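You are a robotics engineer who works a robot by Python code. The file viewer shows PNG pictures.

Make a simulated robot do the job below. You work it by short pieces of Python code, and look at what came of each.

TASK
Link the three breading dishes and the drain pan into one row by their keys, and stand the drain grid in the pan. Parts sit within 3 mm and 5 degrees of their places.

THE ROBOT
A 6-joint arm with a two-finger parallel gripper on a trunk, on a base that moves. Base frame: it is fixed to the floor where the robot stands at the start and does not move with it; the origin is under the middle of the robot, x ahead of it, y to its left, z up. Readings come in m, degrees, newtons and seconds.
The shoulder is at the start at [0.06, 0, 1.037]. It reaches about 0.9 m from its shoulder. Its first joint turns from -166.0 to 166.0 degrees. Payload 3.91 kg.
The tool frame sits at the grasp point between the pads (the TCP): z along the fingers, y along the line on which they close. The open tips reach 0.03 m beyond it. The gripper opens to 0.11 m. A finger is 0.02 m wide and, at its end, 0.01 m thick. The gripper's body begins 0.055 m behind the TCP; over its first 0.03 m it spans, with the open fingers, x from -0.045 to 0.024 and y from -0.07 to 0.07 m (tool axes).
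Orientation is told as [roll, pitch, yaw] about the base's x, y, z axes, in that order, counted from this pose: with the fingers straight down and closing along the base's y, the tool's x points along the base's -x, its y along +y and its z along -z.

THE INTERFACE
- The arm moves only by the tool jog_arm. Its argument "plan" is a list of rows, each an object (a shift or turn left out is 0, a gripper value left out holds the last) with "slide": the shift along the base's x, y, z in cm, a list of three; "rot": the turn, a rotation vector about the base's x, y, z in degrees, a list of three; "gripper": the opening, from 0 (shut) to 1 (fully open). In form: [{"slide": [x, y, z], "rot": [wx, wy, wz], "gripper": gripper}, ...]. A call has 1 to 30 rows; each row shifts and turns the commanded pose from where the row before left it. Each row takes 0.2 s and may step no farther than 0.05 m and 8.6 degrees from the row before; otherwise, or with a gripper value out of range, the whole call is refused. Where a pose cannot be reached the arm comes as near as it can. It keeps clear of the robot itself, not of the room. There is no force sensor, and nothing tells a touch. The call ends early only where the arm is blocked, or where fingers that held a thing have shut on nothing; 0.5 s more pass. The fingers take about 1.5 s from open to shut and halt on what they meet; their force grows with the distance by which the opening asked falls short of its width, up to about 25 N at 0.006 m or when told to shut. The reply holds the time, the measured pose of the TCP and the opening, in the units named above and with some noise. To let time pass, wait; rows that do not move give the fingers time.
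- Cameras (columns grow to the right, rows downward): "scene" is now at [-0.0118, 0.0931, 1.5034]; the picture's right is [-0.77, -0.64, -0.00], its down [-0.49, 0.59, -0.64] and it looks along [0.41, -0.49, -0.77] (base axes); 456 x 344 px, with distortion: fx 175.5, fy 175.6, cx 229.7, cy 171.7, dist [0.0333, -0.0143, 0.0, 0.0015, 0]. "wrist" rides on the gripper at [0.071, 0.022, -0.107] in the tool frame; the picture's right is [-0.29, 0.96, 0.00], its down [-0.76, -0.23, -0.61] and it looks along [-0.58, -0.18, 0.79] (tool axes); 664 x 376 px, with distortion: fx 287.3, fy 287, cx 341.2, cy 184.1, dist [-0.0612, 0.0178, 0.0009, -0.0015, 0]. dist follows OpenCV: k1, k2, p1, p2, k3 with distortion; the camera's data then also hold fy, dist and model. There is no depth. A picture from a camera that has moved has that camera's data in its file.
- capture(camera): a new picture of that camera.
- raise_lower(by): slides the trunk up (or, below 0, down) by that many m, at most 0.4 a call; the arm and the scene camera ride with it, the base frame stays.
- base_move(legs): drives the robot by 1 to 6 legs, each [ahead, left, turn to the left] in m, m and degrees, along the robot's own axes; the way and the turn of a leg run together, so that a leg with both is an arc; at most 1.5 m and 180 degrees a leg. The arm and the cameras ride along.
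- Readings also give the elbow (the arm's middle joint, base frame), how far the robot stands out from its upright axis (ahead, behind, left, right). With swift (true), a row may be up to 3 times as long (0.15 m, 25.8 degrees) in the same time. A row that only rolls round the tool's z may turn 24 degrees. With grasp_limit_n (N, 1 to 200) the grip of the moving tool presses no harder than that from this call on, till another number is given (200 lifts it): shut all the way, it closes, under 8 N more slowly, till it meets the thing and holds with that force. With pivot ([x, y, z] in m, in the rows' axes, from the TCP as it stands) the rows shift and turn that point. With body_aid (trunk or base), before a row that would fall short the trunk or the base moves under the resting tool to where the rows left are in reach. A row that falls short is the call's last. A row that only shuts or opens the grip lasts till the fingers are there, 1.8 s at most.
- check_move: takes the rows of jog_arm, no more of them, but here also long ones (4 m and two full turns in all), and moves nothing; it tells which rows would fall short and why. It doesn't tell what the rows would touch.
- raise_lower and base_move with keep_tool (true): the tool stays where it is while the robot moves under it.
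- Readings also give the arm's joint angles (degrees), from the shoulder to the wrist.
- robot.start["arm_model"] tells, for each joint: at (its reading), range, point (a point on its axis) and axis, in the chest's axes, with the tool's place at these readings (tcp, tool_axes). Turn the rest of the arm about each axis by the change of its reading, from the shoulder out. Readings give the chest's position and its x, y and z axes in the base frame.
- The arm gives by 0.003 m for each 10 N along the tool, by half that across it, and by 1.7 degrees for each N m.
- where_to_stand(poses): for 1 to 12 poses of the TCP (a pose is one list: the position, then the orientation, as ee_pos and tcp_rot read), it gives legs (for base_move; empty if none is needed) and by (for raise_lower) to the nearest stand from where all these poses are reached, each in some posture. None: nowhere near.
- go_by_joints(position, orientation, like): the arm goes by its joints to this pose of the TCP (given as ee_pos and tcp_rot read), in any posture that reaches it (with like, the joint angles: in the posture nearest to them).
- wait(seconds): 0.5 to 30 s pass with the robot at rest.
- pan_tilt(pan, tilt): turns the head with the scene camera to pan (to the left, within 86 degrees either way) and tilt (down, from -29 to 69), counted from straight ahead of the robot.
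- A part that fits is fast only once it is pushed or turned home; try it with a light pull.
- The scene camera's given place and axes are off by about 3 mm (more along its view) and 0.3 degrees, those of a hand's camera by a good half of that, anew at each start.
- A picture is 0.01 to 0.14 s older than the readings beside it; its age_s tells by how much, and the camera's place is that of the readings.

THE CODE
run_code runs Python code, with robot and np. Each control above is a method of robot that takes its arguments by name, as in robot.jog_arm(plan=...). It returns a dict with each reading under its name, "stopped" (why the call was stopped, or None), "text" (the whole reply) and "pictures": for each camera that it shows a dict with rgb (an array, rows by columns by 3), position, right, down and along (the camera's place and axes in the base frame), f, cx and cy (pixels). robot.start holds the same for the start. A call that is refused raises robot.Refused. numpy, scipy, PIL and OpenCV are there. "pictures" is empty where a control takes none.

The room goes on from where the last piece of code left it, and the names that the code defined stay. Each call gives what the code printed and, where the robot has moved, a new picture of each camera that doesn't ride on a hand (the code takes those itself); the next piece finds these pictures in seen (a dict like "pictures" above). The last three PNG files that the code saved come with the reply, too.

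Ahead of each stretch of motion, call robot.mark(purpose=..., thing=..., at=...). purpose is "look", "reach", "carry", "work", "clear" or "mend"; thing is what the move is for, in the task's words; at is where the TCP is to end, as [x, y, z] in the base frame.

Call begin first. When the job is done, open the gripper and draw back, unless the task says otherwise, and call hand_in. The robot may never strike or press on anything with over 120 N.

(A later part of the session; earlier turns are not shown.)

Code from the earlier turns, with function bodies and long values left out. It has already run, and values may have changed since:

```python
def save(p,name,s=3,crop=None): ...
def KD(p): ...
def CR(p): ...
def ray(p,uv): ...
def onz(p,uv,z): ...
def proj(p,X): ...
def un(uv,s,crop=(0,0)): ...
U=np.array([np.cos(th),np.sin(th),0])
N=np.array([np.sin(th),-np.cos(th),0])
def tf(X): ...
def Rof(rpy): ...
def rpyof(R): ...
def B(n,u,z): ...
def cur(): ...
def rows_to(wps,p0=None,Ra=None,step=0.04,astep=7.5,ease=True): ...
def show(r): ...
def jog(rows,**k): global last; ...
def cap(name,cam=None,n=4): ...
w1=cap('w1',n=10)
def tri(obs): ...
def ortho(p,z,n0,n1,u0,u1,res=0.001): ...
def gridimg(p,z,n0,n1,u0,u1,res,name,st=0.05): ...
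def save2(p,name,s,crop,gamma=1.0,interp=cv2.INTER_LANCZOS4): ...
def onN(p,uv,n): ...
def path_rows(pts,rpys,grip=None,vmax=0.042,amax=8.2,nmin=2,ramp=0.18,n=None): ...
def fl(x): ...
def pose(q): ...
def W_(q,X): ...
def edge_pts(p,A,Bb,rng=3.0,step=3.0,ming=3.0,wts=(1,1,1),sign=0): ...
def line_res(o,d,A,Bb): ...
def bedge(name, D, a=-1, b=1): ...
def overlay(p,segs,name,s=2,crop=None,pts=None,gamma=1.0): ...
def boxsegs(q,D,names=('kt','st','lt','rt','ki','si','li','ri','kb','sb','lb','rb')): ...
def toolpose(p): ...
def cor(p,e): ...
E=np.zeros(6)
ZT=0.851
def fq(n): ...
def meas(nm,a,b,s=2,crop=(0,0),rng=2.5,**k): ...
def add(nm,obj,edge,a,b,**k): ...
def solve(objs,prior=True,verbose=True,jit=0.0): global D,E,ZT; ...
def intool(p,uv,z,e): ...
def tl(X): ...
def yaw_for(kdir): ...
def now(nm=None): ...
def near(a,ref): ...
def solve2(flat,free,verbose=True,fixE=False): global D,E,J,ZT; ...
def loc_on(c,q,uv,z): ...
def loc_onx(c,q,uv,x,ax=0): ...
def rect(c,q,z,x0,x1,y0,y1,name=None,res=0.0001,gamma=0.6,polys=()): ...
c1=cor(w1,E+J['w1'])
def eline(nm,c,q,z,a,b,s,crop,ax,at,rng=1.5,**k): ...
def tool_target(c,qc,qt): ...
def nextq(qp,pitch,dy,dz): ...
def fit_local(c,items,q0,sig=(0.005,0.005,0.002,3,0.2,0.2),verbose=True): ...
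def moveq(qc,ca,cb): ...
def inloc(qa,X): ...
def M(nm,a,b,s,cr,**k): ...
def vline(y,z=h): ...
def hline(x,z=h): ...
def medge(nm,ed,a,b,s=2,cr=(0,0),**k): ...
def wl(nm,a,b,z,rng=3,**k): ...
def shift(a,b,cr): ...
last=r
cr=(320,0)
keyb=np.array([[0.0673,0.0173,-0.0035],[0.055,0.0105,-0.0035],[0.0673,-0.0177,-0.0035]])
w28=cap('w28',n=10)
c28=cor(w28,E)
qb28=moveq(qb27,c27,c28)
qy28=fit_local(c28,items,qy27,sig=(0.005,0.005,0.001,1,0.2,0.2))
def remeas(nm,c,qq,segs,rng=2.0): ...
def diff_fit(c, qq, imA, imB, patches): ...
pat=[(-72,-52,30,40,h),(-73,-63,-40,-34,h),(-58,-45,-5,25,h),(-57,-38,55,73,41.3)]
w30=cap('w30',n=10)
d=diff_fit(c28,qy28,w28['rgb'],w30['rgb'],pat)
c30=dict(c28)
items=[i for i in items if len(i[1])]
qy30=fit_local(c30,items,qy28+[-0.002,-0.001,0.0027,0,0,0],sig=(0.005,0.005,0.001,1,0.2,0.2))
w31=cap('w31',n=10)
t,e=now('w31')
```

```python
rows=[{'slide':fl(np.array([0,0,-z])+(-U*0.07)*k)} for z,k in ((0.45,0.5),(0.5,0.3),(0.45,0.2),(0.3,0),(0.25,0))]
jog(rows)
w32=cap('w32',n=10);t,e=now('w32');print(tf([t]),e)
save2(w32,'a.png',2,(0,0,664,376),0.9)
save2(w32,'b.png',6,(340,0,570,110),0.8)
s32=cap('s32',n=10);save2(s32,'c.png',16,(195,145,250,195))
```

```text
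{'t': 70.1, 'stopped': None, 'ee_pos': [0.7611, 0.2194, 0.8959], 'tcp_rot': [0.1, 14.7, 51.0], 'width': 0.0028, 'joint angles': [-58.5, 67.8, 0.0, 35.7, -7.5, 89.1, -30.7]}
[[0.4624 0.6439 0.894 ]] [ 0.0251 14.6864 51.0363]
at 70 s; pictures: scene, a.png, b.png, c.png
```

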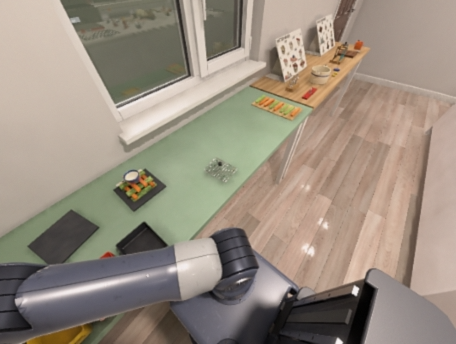

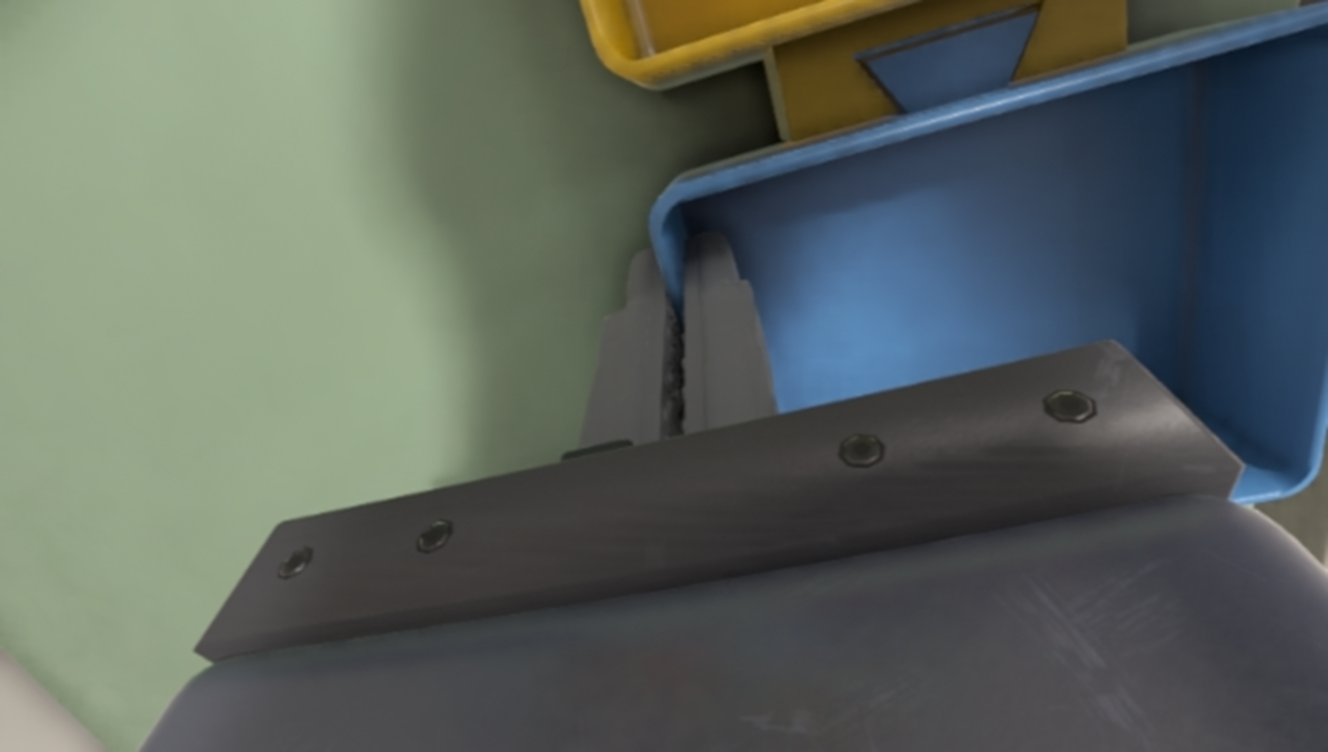

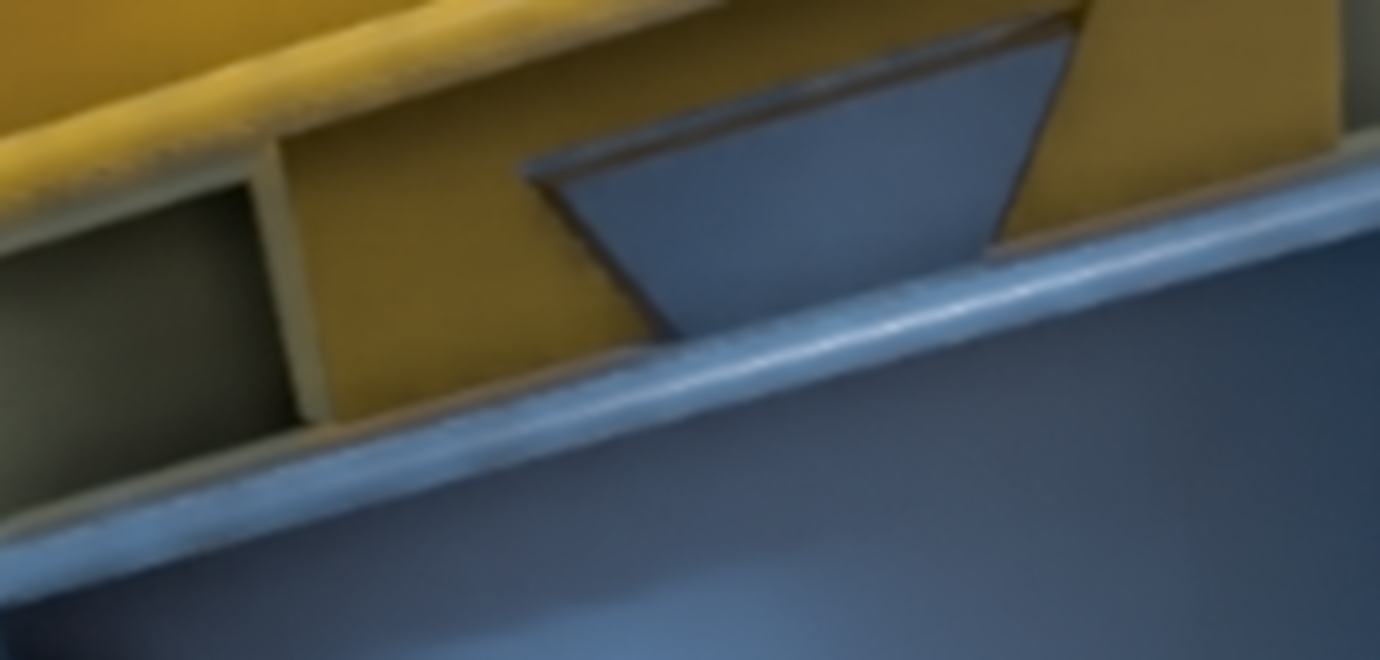

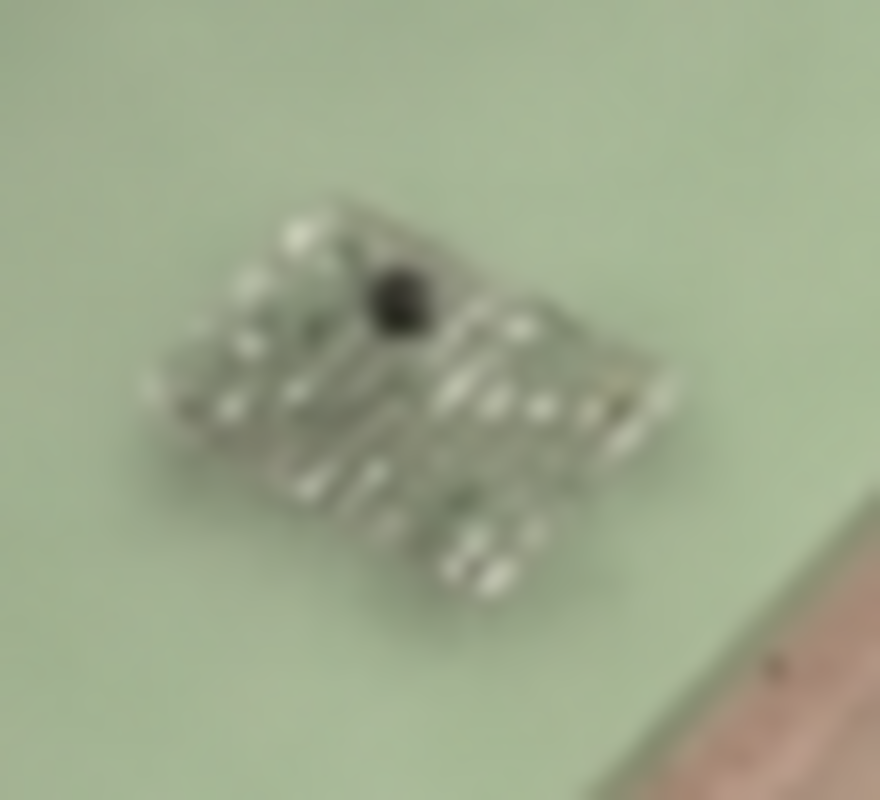

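```python
X,e_=tri([(c1,un([325,88],2)),(s32,un([400,302],16,(195,145)))]);print(tf([X]),e_)
save2(w1,'a.png',8,(100,0,260,105))
for z in (0.862,0.867):
    print(tf(onz(c1,un([[220,3],[328,182],[436,3],[494,158],[340,187],[485,166],[358,61]],2),z)))
```

```text
[[ 0.4039 -0.1284  0.9459]] [array([0.87, 0.03]), array([ 0.1 , -0.09])]
[[ 0.3888 -0.2065  0.862 ]
 [ 0.4826 -0.201   0.862 ]
 [ 0.3979 -0.106   0.862 ]
 [ 0.4774 -0.1009  0.862 ]
 [ 0.4864 -0.1956  0.862 ]
 [ 0.4818 -0.1074  0.862 ]
 [ 0.4198 -0.154   0.862 ]]
[[ 0.3879 -0.2031  0.867 ]
 [ 0.4802 -0.1978  0.867 ]
 [ 0.3968 -0.1043  0.867 ]
 [ 0.4751 -0.0993  0.867 ]
 [ 0.4839 -0.1925  0.867 ]
 [ 0.4793 -0.1057  0.867 ]
 [ 0.4184 -0.1515  0.867 ]]
at 70 s; pictures: a.png
```

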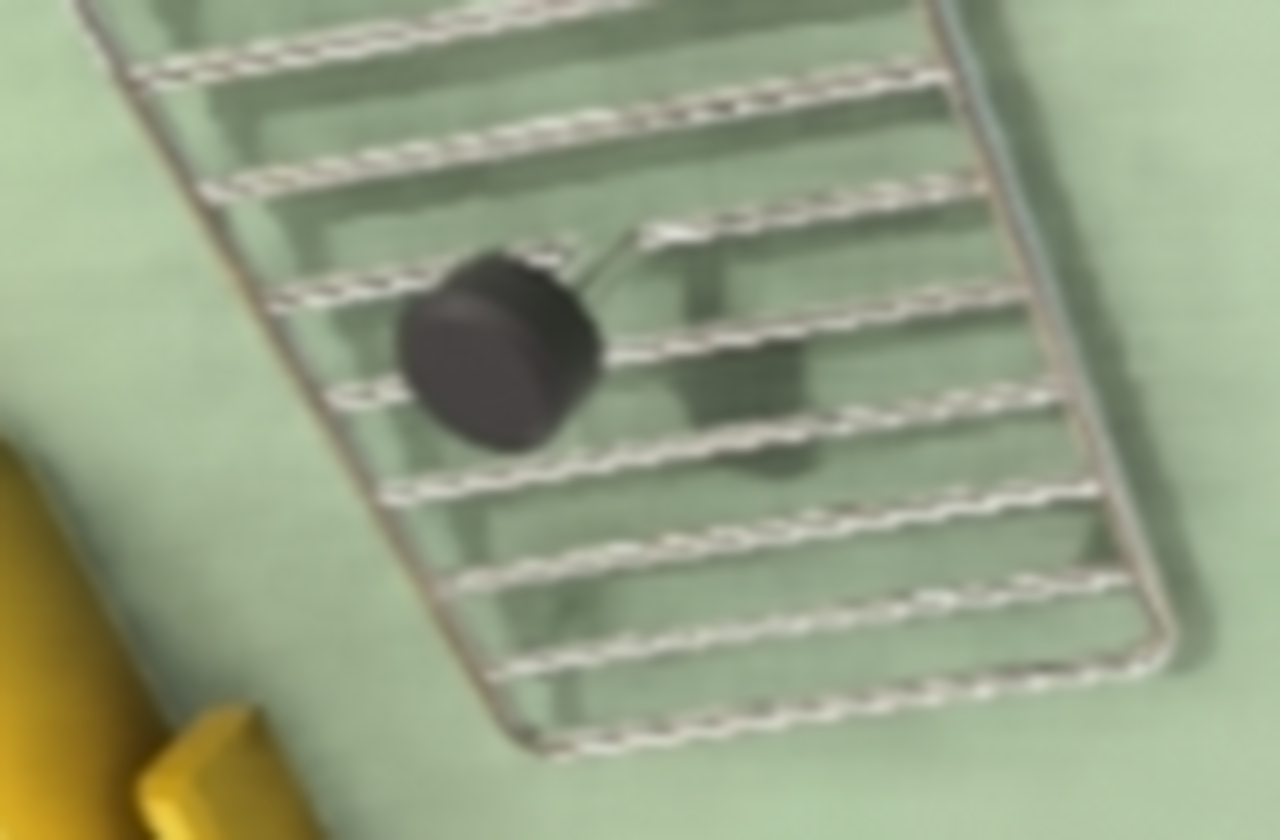

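```python
t,e=now('w32')
robot.mark(purpose='clear',thing='blue breading dish',at=fl(t+[0,0,0.06]))
jog([{'gripper':0.33}])
w33=cap('w33',n=6);t,e=now('w33');t=(t+np.array(last['ee_pos']))/2;print(tf([t]),e)
save2(w33,'b.png',6,(340,0,570,110),0.8)
pre=B(0.420,-0.153,0.962)
kn=[t,t+[0,0,0.058]-U*0.001,B(0.44,0.40,0.995),B(0.425,0.05,1.0),B(0.42,-0.135,0.985),pre]
rp=[e,[0,14,e[2]],[0,7,52],[0,1.5,54],[0,0,55],[0,0,55.1]]
rows=path_rows(kn,rp,vmax=0.04,amax=7.8,ramp=0.16)
for r_ in rows[6:]: r_['gripper']=0.5
print(np.round([np.linalg.norm(r['slide']) for r in rows],1))
print(tf(t+np.cumsum([r['slide'] for r in rows],0)/100)[[0,1,2,3,4,-4,-3,-2,-1]])
ck=robot.check_move(plan=rows)['text'];print(ck)
if ck.startswith('every'):
    robot.mark(purpose='reach',thing='drain grid',at=fl(B(0.42,-0.153,0.908)))
    jog(rows)
    w34=cap('w34',n=10);t,e=now('w34');print(tf([t]),e)
    save2(w34,'a.png',2,(0,0,664,376))
    save2(w34,'c.png',5,(190,20,450,220))
```

```text
{'t': 70.8, 'stopped': None, 'ee_pos': [0.7606, 0.2197, 0.896], 'tcp_rot': [-0.2, 15.1, 51.0], 'width': 0.0368, 'joint angles': [-58.6, 67.8, 0.0, 35.8, -7.9, 89.2, -30.4]}
[[0.4616 0.6438 0.8957]] [-0.2135 15.0285 50.8928]
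[1.6 2.2 1.9 1.1 2.4 3.4 4.2 4.5 4.5 4.1 3.5 3.5 3.5 3.5 3.5 3.5 3.5 3.5 3.5 3.5 3.6 3.8 3.8 3.6 2.8 2.  1.6 1.5]
[[ 0.4616  0.6437  0.9117]
 [ 0.4616  0.6434  0.9339]
 [ 0.4616  0.6429  0.953 ]
 [ 0.461   0.6365  0.9624]
 [ 0.4588  0.6147  0.9717]
 [ 0.4202 -0.1137  0.9894]
 [ 0.42   -0.133   0.9855]
 [ 0.42   -0.1454  0.9748]
 [ 0.42   -0.153   0.962 ]]
every row is in reach
{'t': 77.0, 'stopped': None, 'ee_pos': [0.2353, -0.3816, 0.96], 'tcp_rot': [0.2, -0.1, 55.4], 'width': 0.0547, 'joint angles': [44.1, 30.2, 0.0, 91.1, -0.1, 58.8, -138.5]}
[[ 0.4199 -0.1533  0.9605]] [ 0.0942 -0.0161 55.3274]
at 77 s; pictures: scene, b.png, a.png, c.png
```

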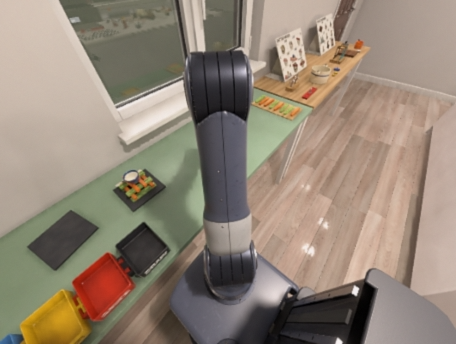

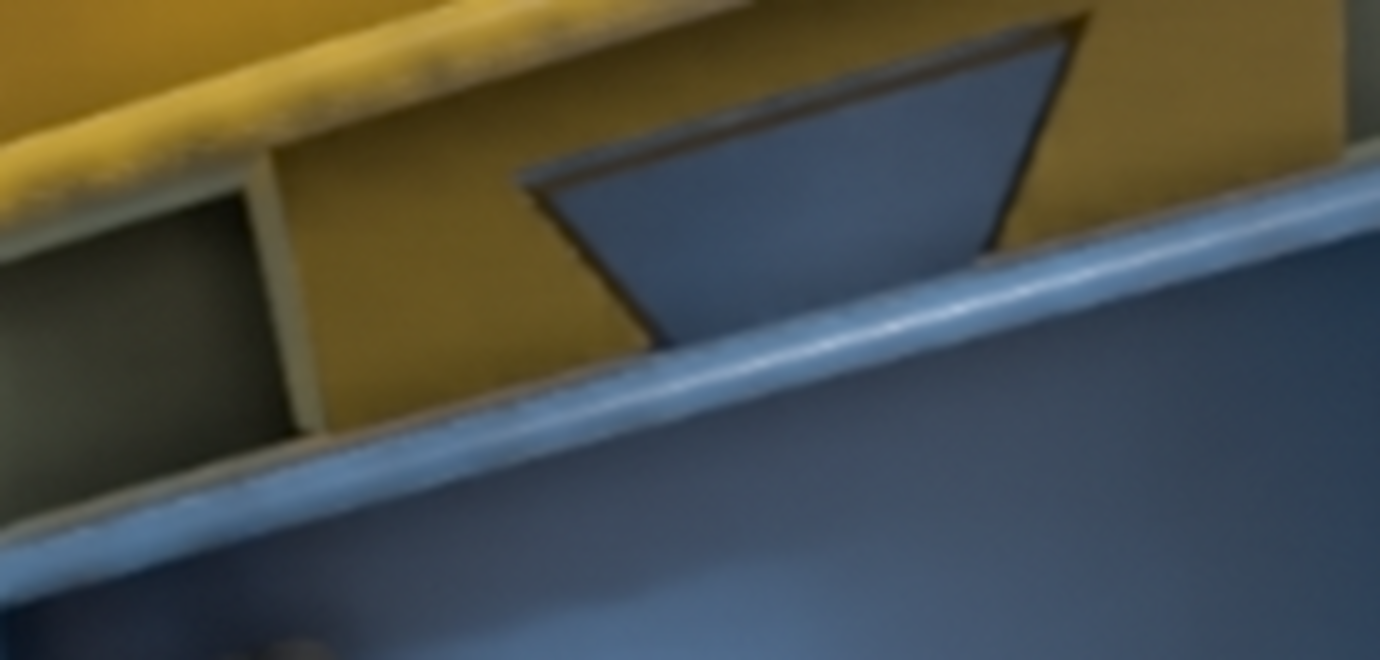

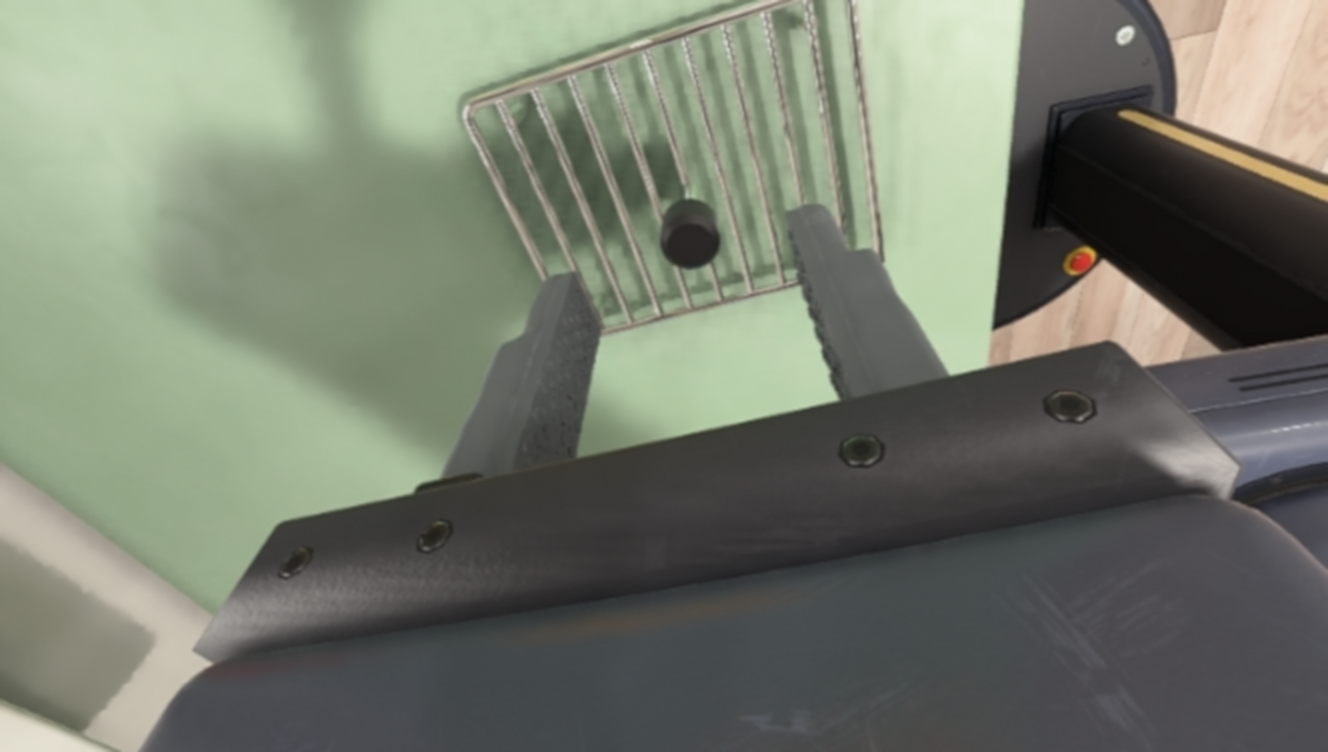

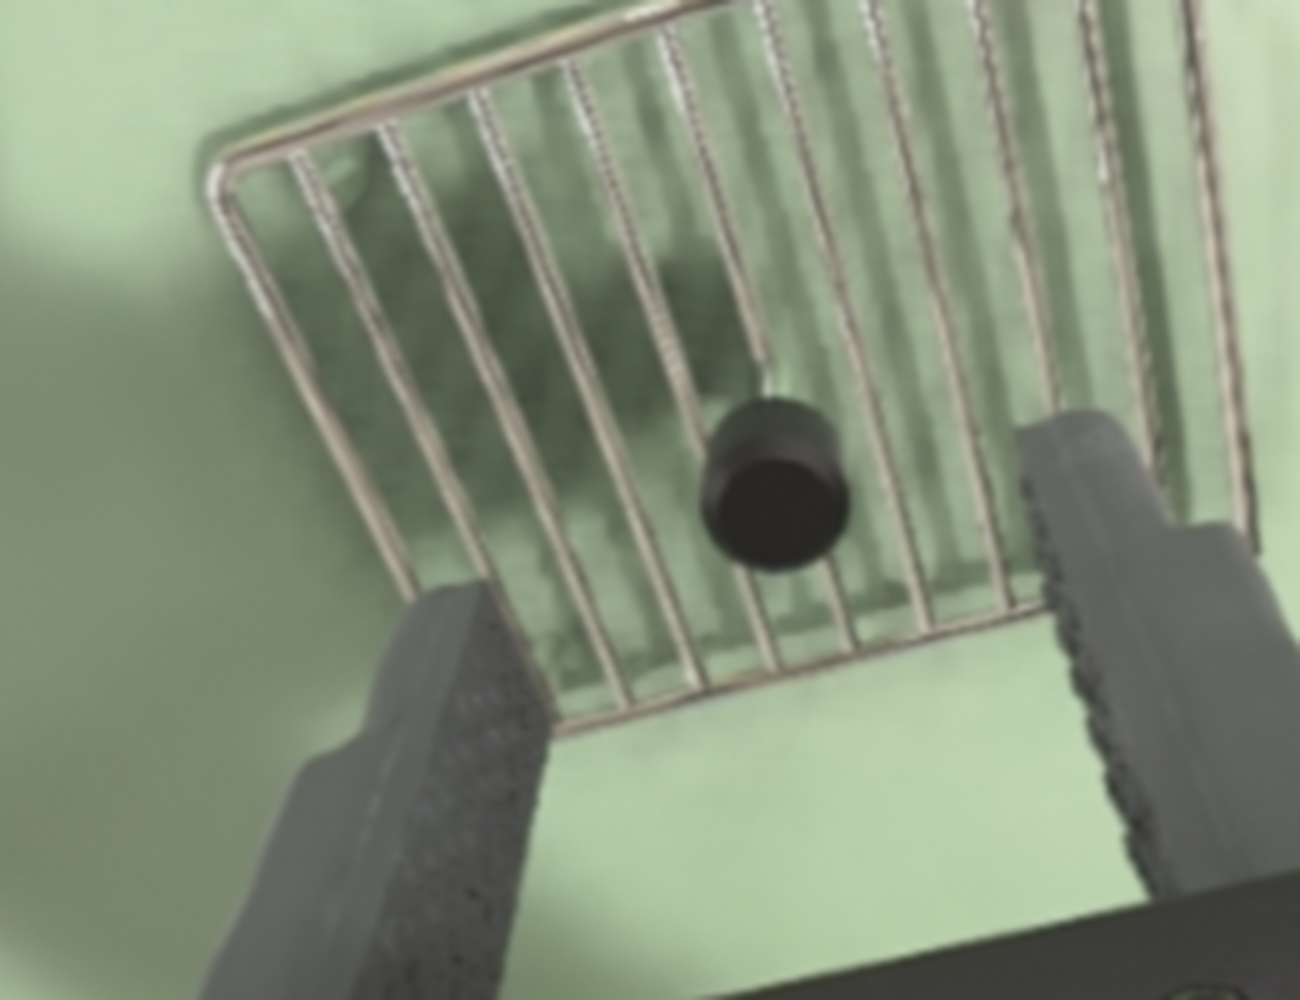

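```python
c34=cor(w34,E);cr=(190,20)
for n,a,b in [('knob top',[468,368],[776,512]),('stem',[618,238],[764,368]),('corner',[527,745],[220,172]),('mid R',[262,303],[660,15]),('mid L',[997,180],[855,658])]:
    X,e_=tri([(c1,un(a,8,(100,0))),(c34,un(b,5,cr))]);print(n,tf([X]),e_)
qg=[0.42,-0.153,0.865,-86.7]
rect(c34,qg,0,-0.06,0.06,-0.075,0.075,'a.png',res=0.000125,gamma=1);
```

```text
knob top [[ 0.4178 -0.1529  0.9114]] [array([1.14, 1.91]), array([ 2.47, -1.34])]
stem [[ 0.4191 -0.1537  0.8652]] [array([0.76, 1.3 ]), array([ 1.53, -0.86])]
corner [[ 0.4834 -0.1972  0.8669]] [array([0.21, 0.51]), array([ 0.79, -0.4 ])]
mid R [[ 0.4217 -0.2013  0.8658]] [array([0.58, 0.8 ]), array([ 1.11, -0.69])]
mid L [[ 0.4159 -0.1041  0.8674]] [array([0.47, 1.  ]), array([ 1.01, -0.54])]
at 77 s; pictures: a.png
```

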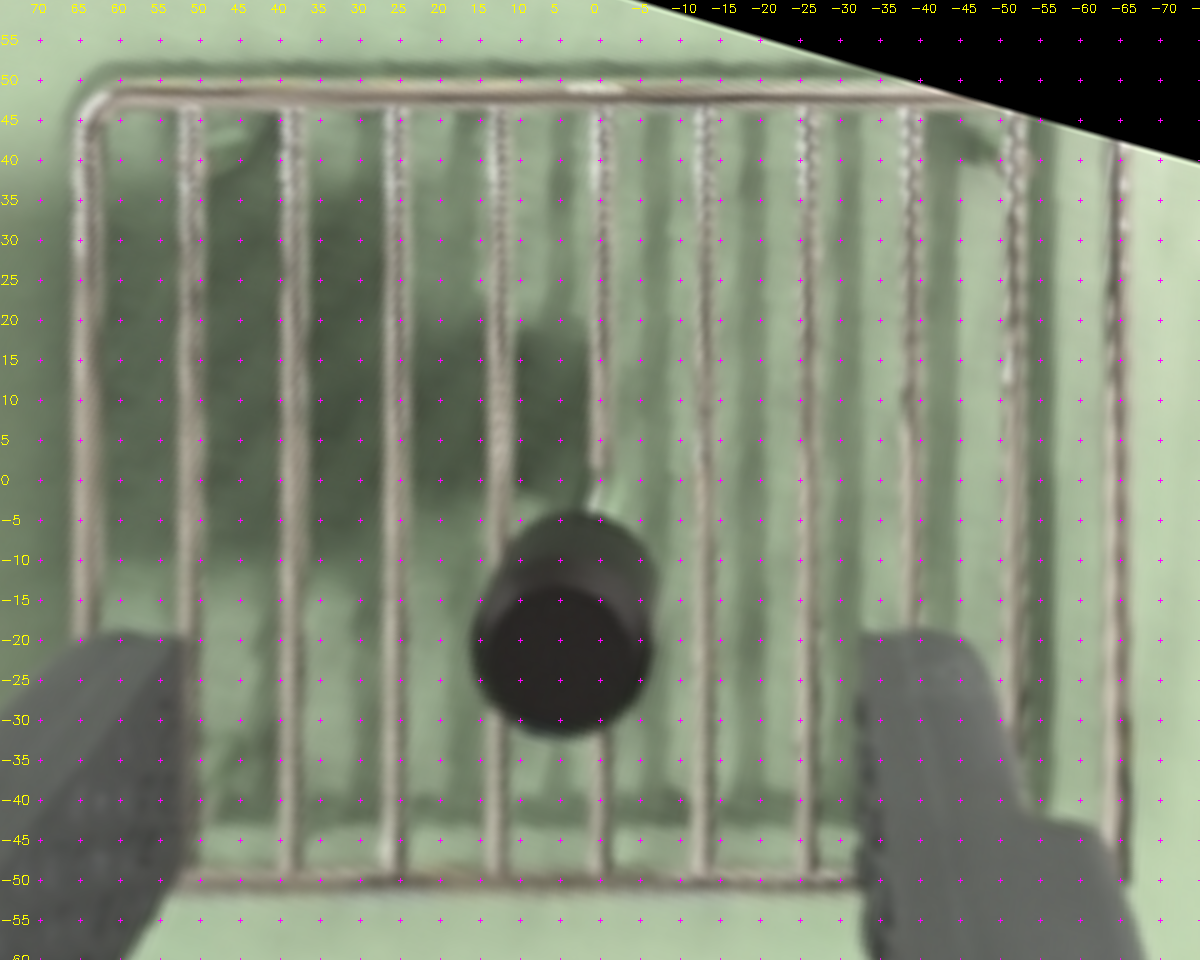

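```python
g=W_(qg,[-0.0005,-0.0003,0])[0];g[2]=0.909
t,e=now('w34')
rows=path_rows([t,g],[e,[0,0,55.1]],vmax=0.018,amax=3)
jog(rows)
w35=cap('w35',n=4)
jog([{'gripper':0.0},{}])
w36=cap('w36',n=8)
assert 0.012<last['width']<0.024
robot.mark(purpose='carry',thing='drain grid',at=fl(B(0.387,0.276,0.912)))
jog([{'slide':[0,0,z],'gripper':0.0} for z in (0.3,0.7,1.0)])
w37=cap('w37',n=8);t,e=now('w37');print(tf([t]),e)
save2(w36,'a.png',2,(0,0,664,376));save2(w37,'b.png',2,(0,0,664,376))
```

```text
{'t': 78.6, 'stopped': None, 'ee_pos': [0.2347, -0.3797, 0.9079], 'tcp_rot': [0.3, -0.1, 55.0], 'width': 0.0547, 'joint angles': [44.0, 35.6, 0.0, 93.8, -0.2, 50.8, -137.9]}
{'t': 79.8, 'stopped': None, 'ee_pos': [0.2351, -0.3795, 0.9082], 'tcp_rot': [0.3, -0.1, 55.0], 'width': 0.0173, 'joint angles': [44.0, 35.5, 0.0, 93.8, -0.2, 50.9, -137.8]}
{'t': 80.9, 'stopped': None, 'ee_pos': [0.2366, -0.3799, 0.9306], 'tcp_rot': [0.3, -0.1, 55.0], 'width': 0.0173, 'joint angles': [43.9, 33.3, 0.0, 92.8, -0.2, 54.2, -137.8]}
[[ 0.421  -0.1528  0.9294]] [ 0.2956 -0.0135 54.8597]
at 81 s; pictures: scene, a.png, b.png
```

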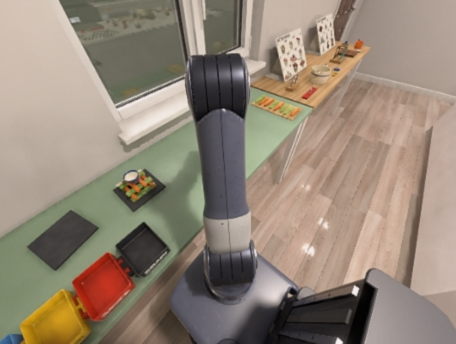

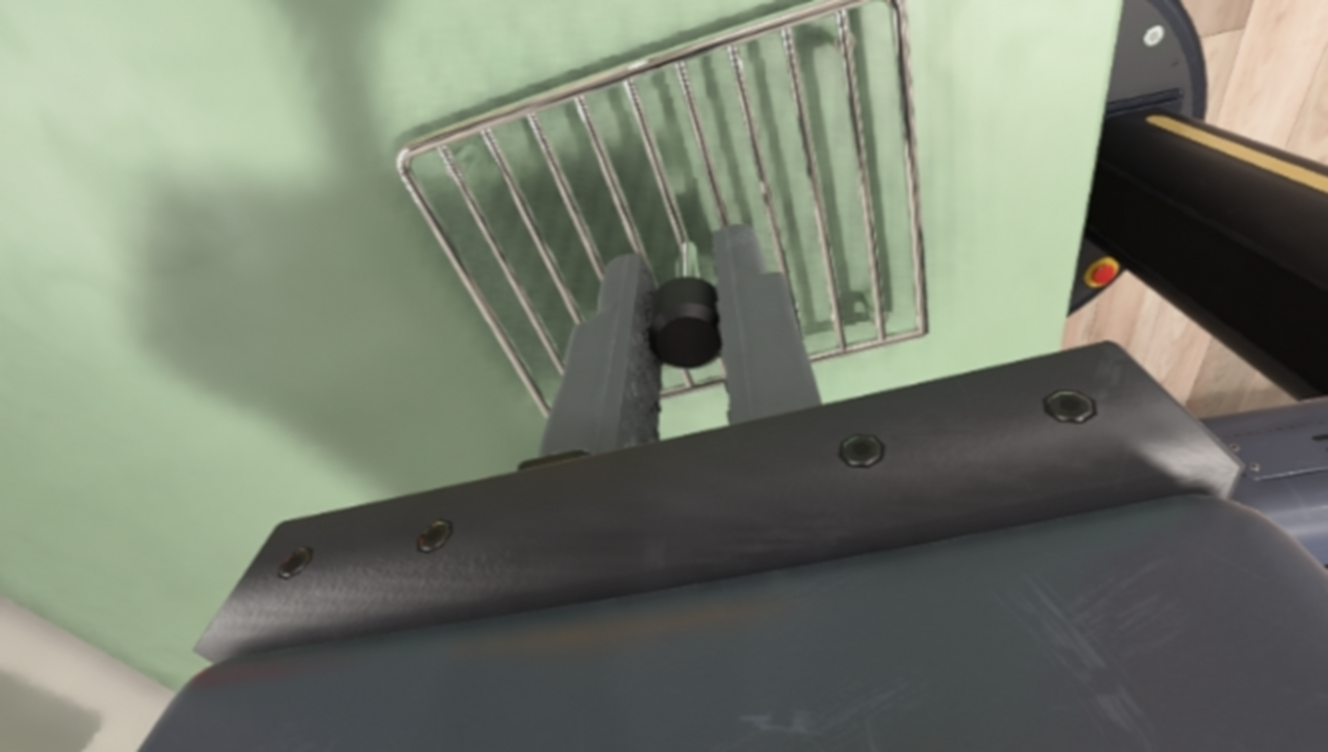

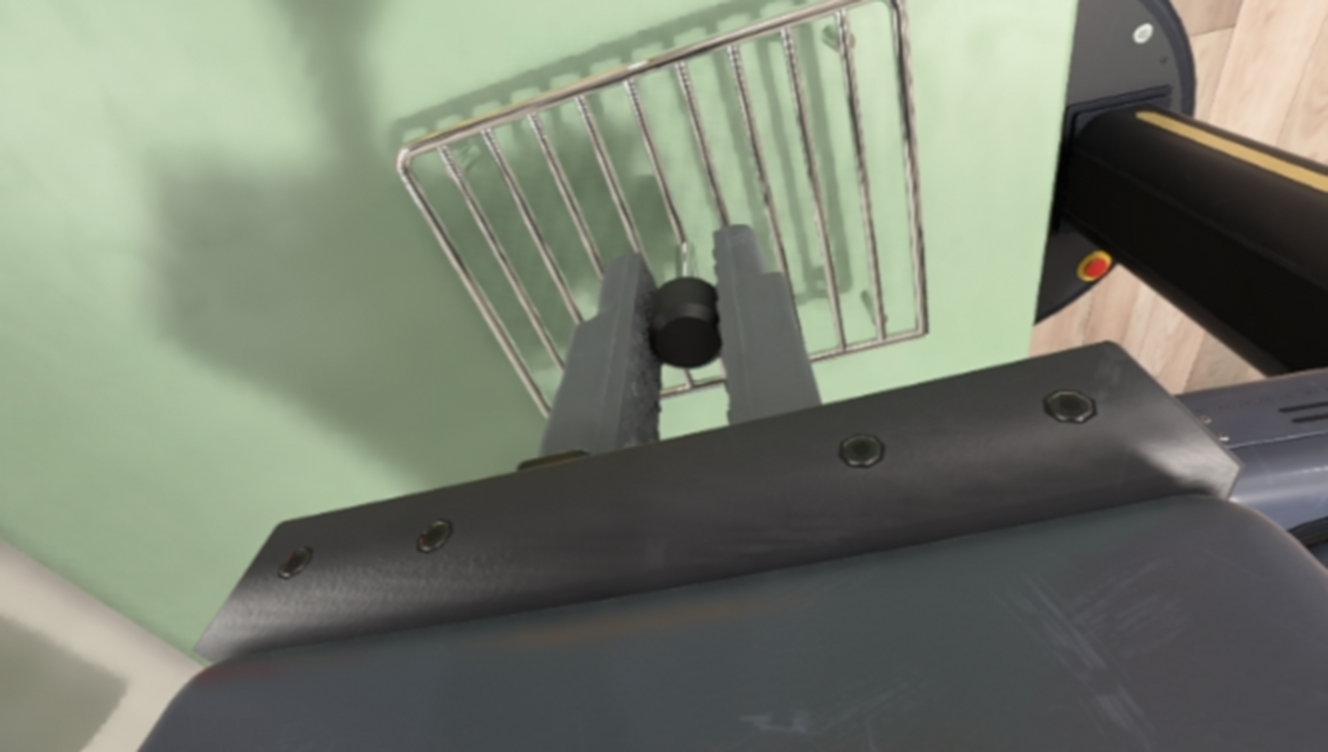

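```python
t=g+[0,0,0.02]
kn=[t,B(0.416,-0.10,0.968),B(0.402,0.10,0.982),B(0.389,0.262,0.974),B(0.388,0.2765,0.955)]
rp=[[0,0,55.1],[0,0,54.7],[0,0,53],[0,0,51.5],[0,0,51.4]]
rows=path_rows(kn,rp,grip=0.0,vmax=0.034,amax=7.5,ramp=0.2)
print(tf(t+np.cumsum([r['slide'] for r in rows],0)/100)[[-5,-4,-3,-2,-1]])
ck=robot.check_move(plan=rows+[{'slide':[0,0,-4.4]}])['text'];print(ck)
if ck.startswith('every'):
    jog(rows)
    w38=cap('w38',n=10);t,e=now('w38');print(tf([t]),e)
    save2(w38,'a.png',2,(0,0,664,376),0.8)
    save2(w38,'b.png',4,(180,0,500,240),0.6)
```

```text
[[0.3949 0.1886 0.9803]
 [0.3919 0.2243 0.9783]
 [0.3898 0.2518 0.9755]
 [0.3886 0.2681 0.9692]
 [0.388  0.2765 0.955 ]]
every row is in reach
{'t': 84.4, 'stopped': None, 'ee_pos': [0.4782, -0.0211, 0.9558], 'tcp_rot': [0.5, 0.0, 51.4], 'width': 0.0173, 'joint angles': [-26.1, 14.3, 0.0, 115.2, 0.4, 50.9, -64.6]}
[[0.3876 0.2777 0.9543]] [ 0.4686 -0.114  51.4404]
at 84 s; pictures: scene, a.png, b.png
```

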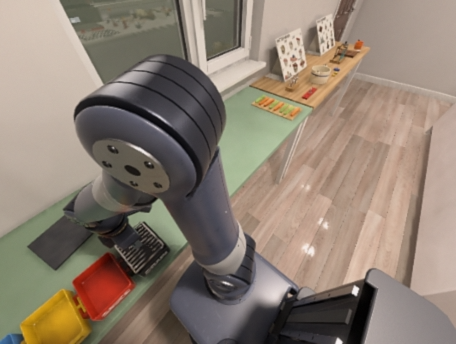

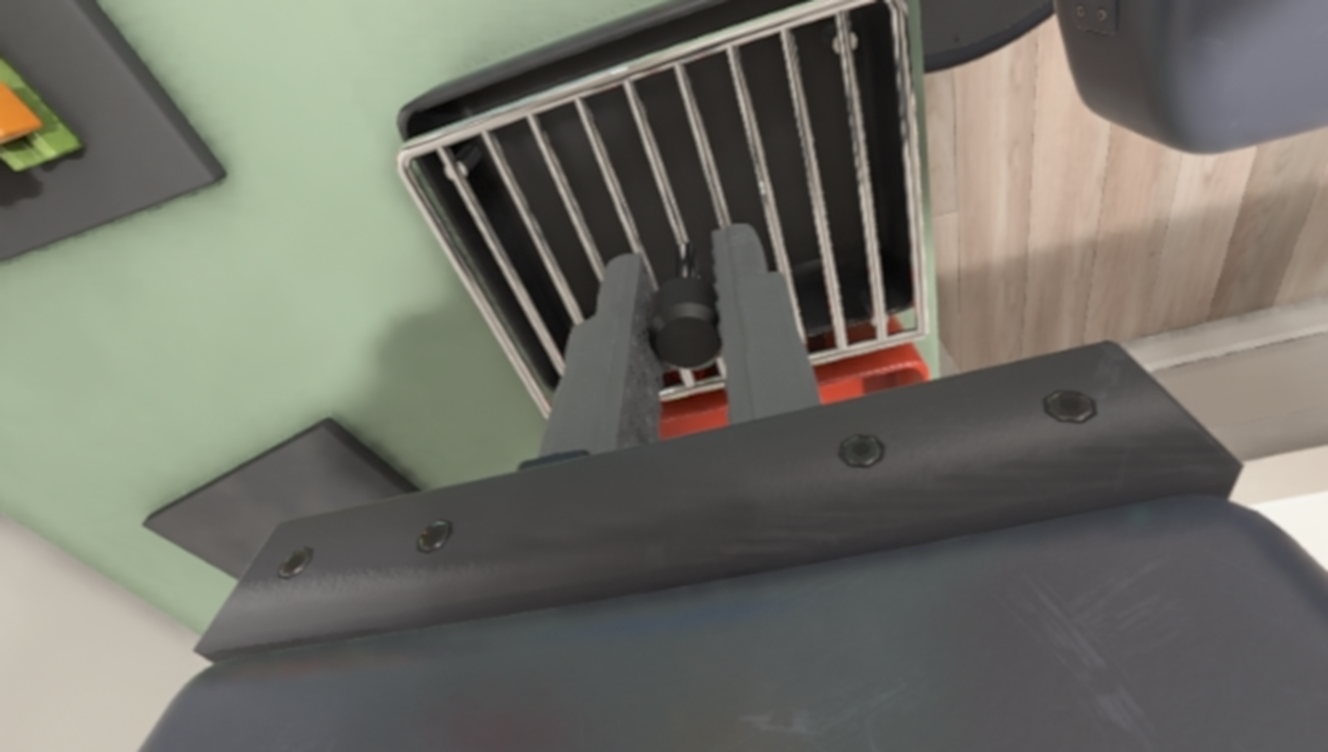

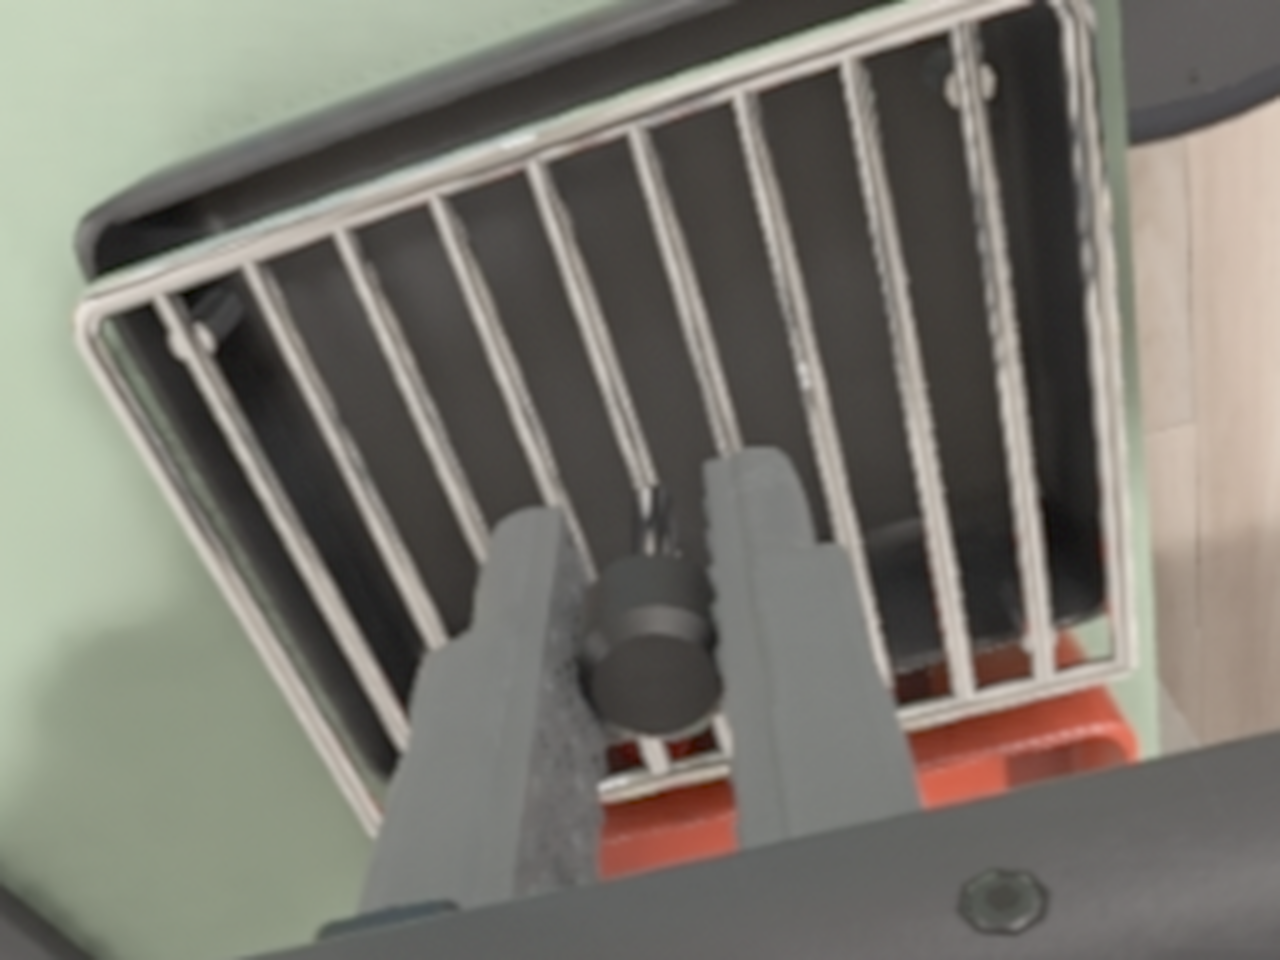

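```python
c38=cor(w38,E);c36=cor(w36,E);c37=cor(w37,E);cr=(180,0)
qg0=[0.4197,-0.1523,0.8655,-86.7,0,0]
qg38=moveq(qg0,c36,c38);print(qg38)
it=[medge('w38','lt',[128,330],[365,750],4,cr,rng=1.5),medge('w38','kb',[170,168],[620,4],4,cr,rng=1.5),medge('w38','st',[897,672],[945,660],4,cr,rng=1.5),medge('w38','st',[978,653],[1020,643],4,cr,rng=1.5),medge('w38','st',[1058,633],[1090,625],4,cr,rng=1.5),medge('w38','ki',[130,214],[700,10],4,cr,rng=1.5,ming=1)]
print([len(i[1]) for i in it]);it=[i for i in it if len(i[1])]
qp38=fit_local(c38,it,[0.388,0.2765,ZT+0.001,-90.4],sig=(0.005,0.005,0.001,1,0.2,0.2))
a=rect(c38,qg38,0,-0.06,0.06,-0.075,0.075,'a.png',res=0.000125,gamma=1);b=rect(c38,qp38,0.0413,-0.06,0.06,-0.075,0.075,'b.png',res=0.000125,gamma=0.55)
```

```text
[  0.3869   0.2779   0.9119 -90.2058  -0.32    -0.0125]
[4, 56, 5, 3, 4, 69]
[  0.385    0.2751   0.8537 -89.9696   0.1176   1.6112] sd [0.0004 0.0002 0.0004 0.1928 0.2423 0.2233] ['0.00/0.06', '-0.14/0.08', '-0.24/0.22', '-0.23/0.71', '0.38/0.11', '0.13/0.19']
at 84 s; pictures: a.png, b.png
```

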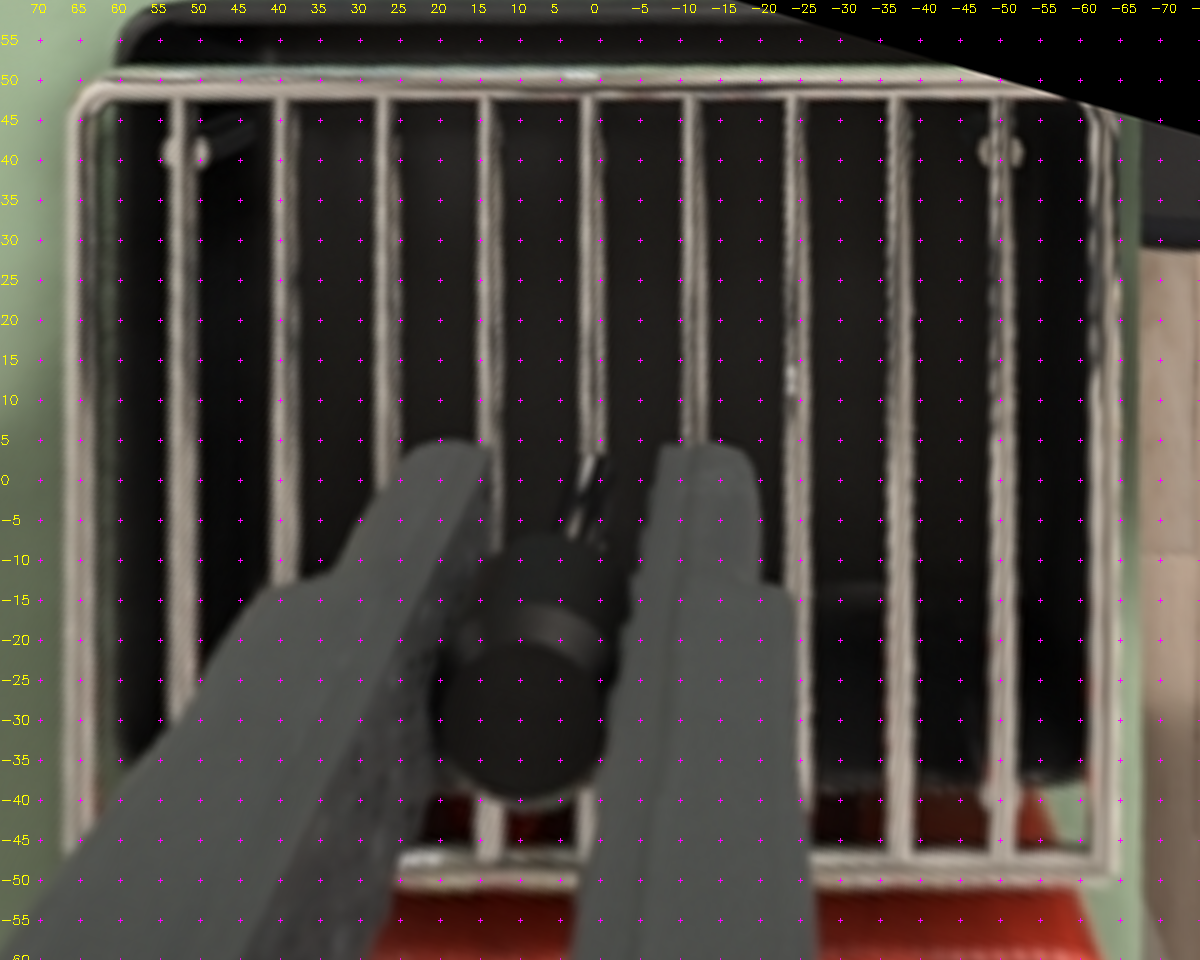

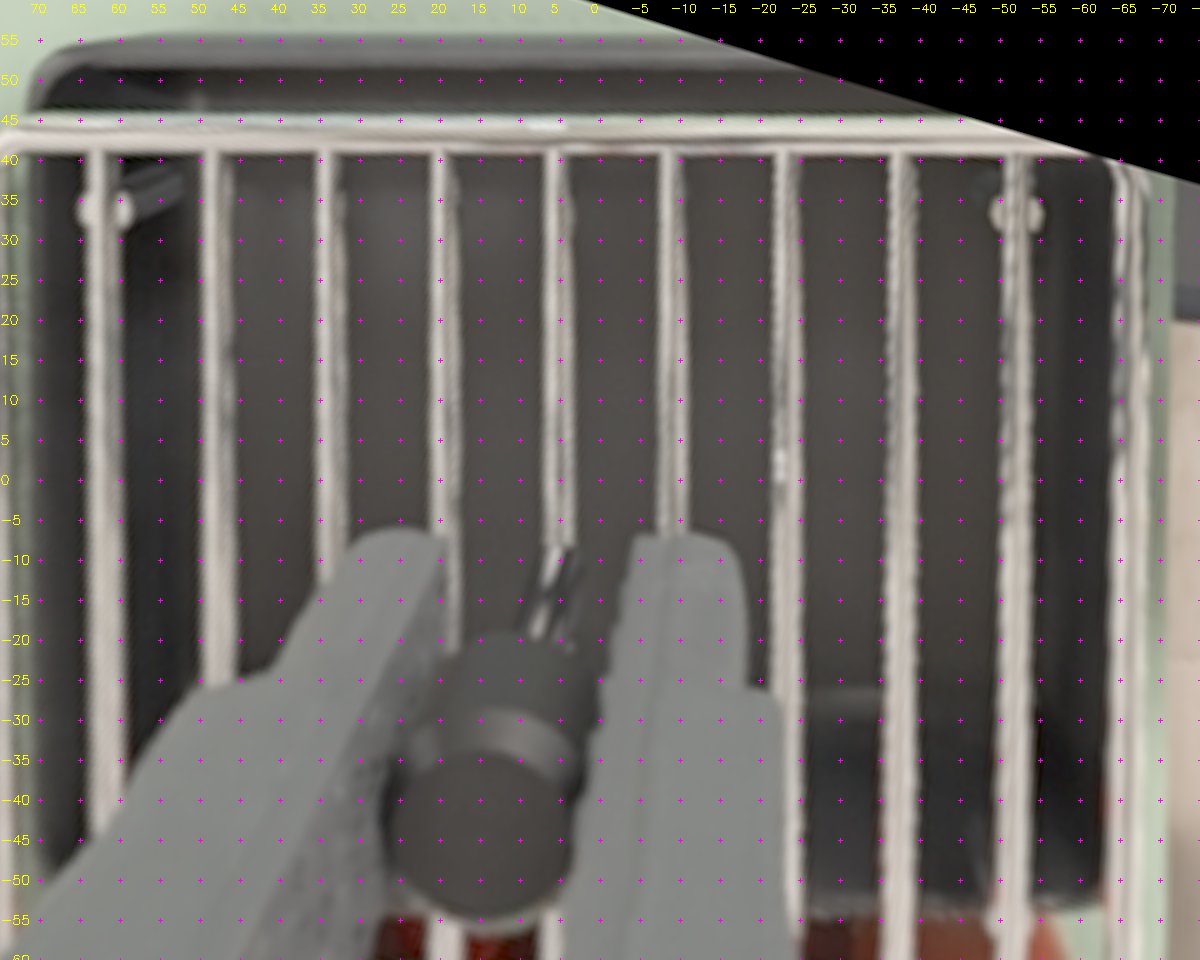

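```python
qp=[0.3865,0.2765,ZT+0.0005,-90.3,0,0]
for n,a,b,ax in [('lt',[78,250],[86,280],1),('lt2',[128,330],[365,750],1),('ki',[130,214],[700,10],0),('st',[897,672],[945,660],0),('st',[1058,633],[1090,625],0),('rt',[1106,590],[1108,612],1)]:
    print(n,eline('w38',c38,qp,0.0413,a,b,4,cr,ax,0,rng=2.5))
print('kb',eline('w38',c38,qp,0.0,[170,168],[620,4],4,cr,0,0))
print(inloc(qp,W_(qg38,[[0.0009,0.001,0],[0.0516,0.0668,0],[0.0516,-0.0648,0],[-0.0498,0.0668,0],[-0.0498,-0.0648,0]])))
rect(c38,qp,0.0413,-0.06,0.06,-0.075,0.075,'b.png',res=0.000125,gamma=0.55);
```

```text
lt [ 50.56  69.91 -10.7    3.  ]
lt2 [-6.18 69.95 -0.06 49.  ]
ki [23.23 54.1  -0.12 63.  ]
st [-31.87 -53.42  -3.41   5.  ]
st [-59.54 -52.65  -3.12   4.  ]
rt [-49.28 -66.01   1.92   3.  ]
kb [29.36 55.52 -0.21 56.  ]
[[ -0.4828   1.4116  58.7286]
 [ 50.109   67.2939  58.3722]
 [ 50.3253 -64.3039  59.1071]
 [-51.2908  67.1271  58.35  ]
 [-51.0745 -64.4707  59.0849]]
at 84 s; pictures: b.png
```

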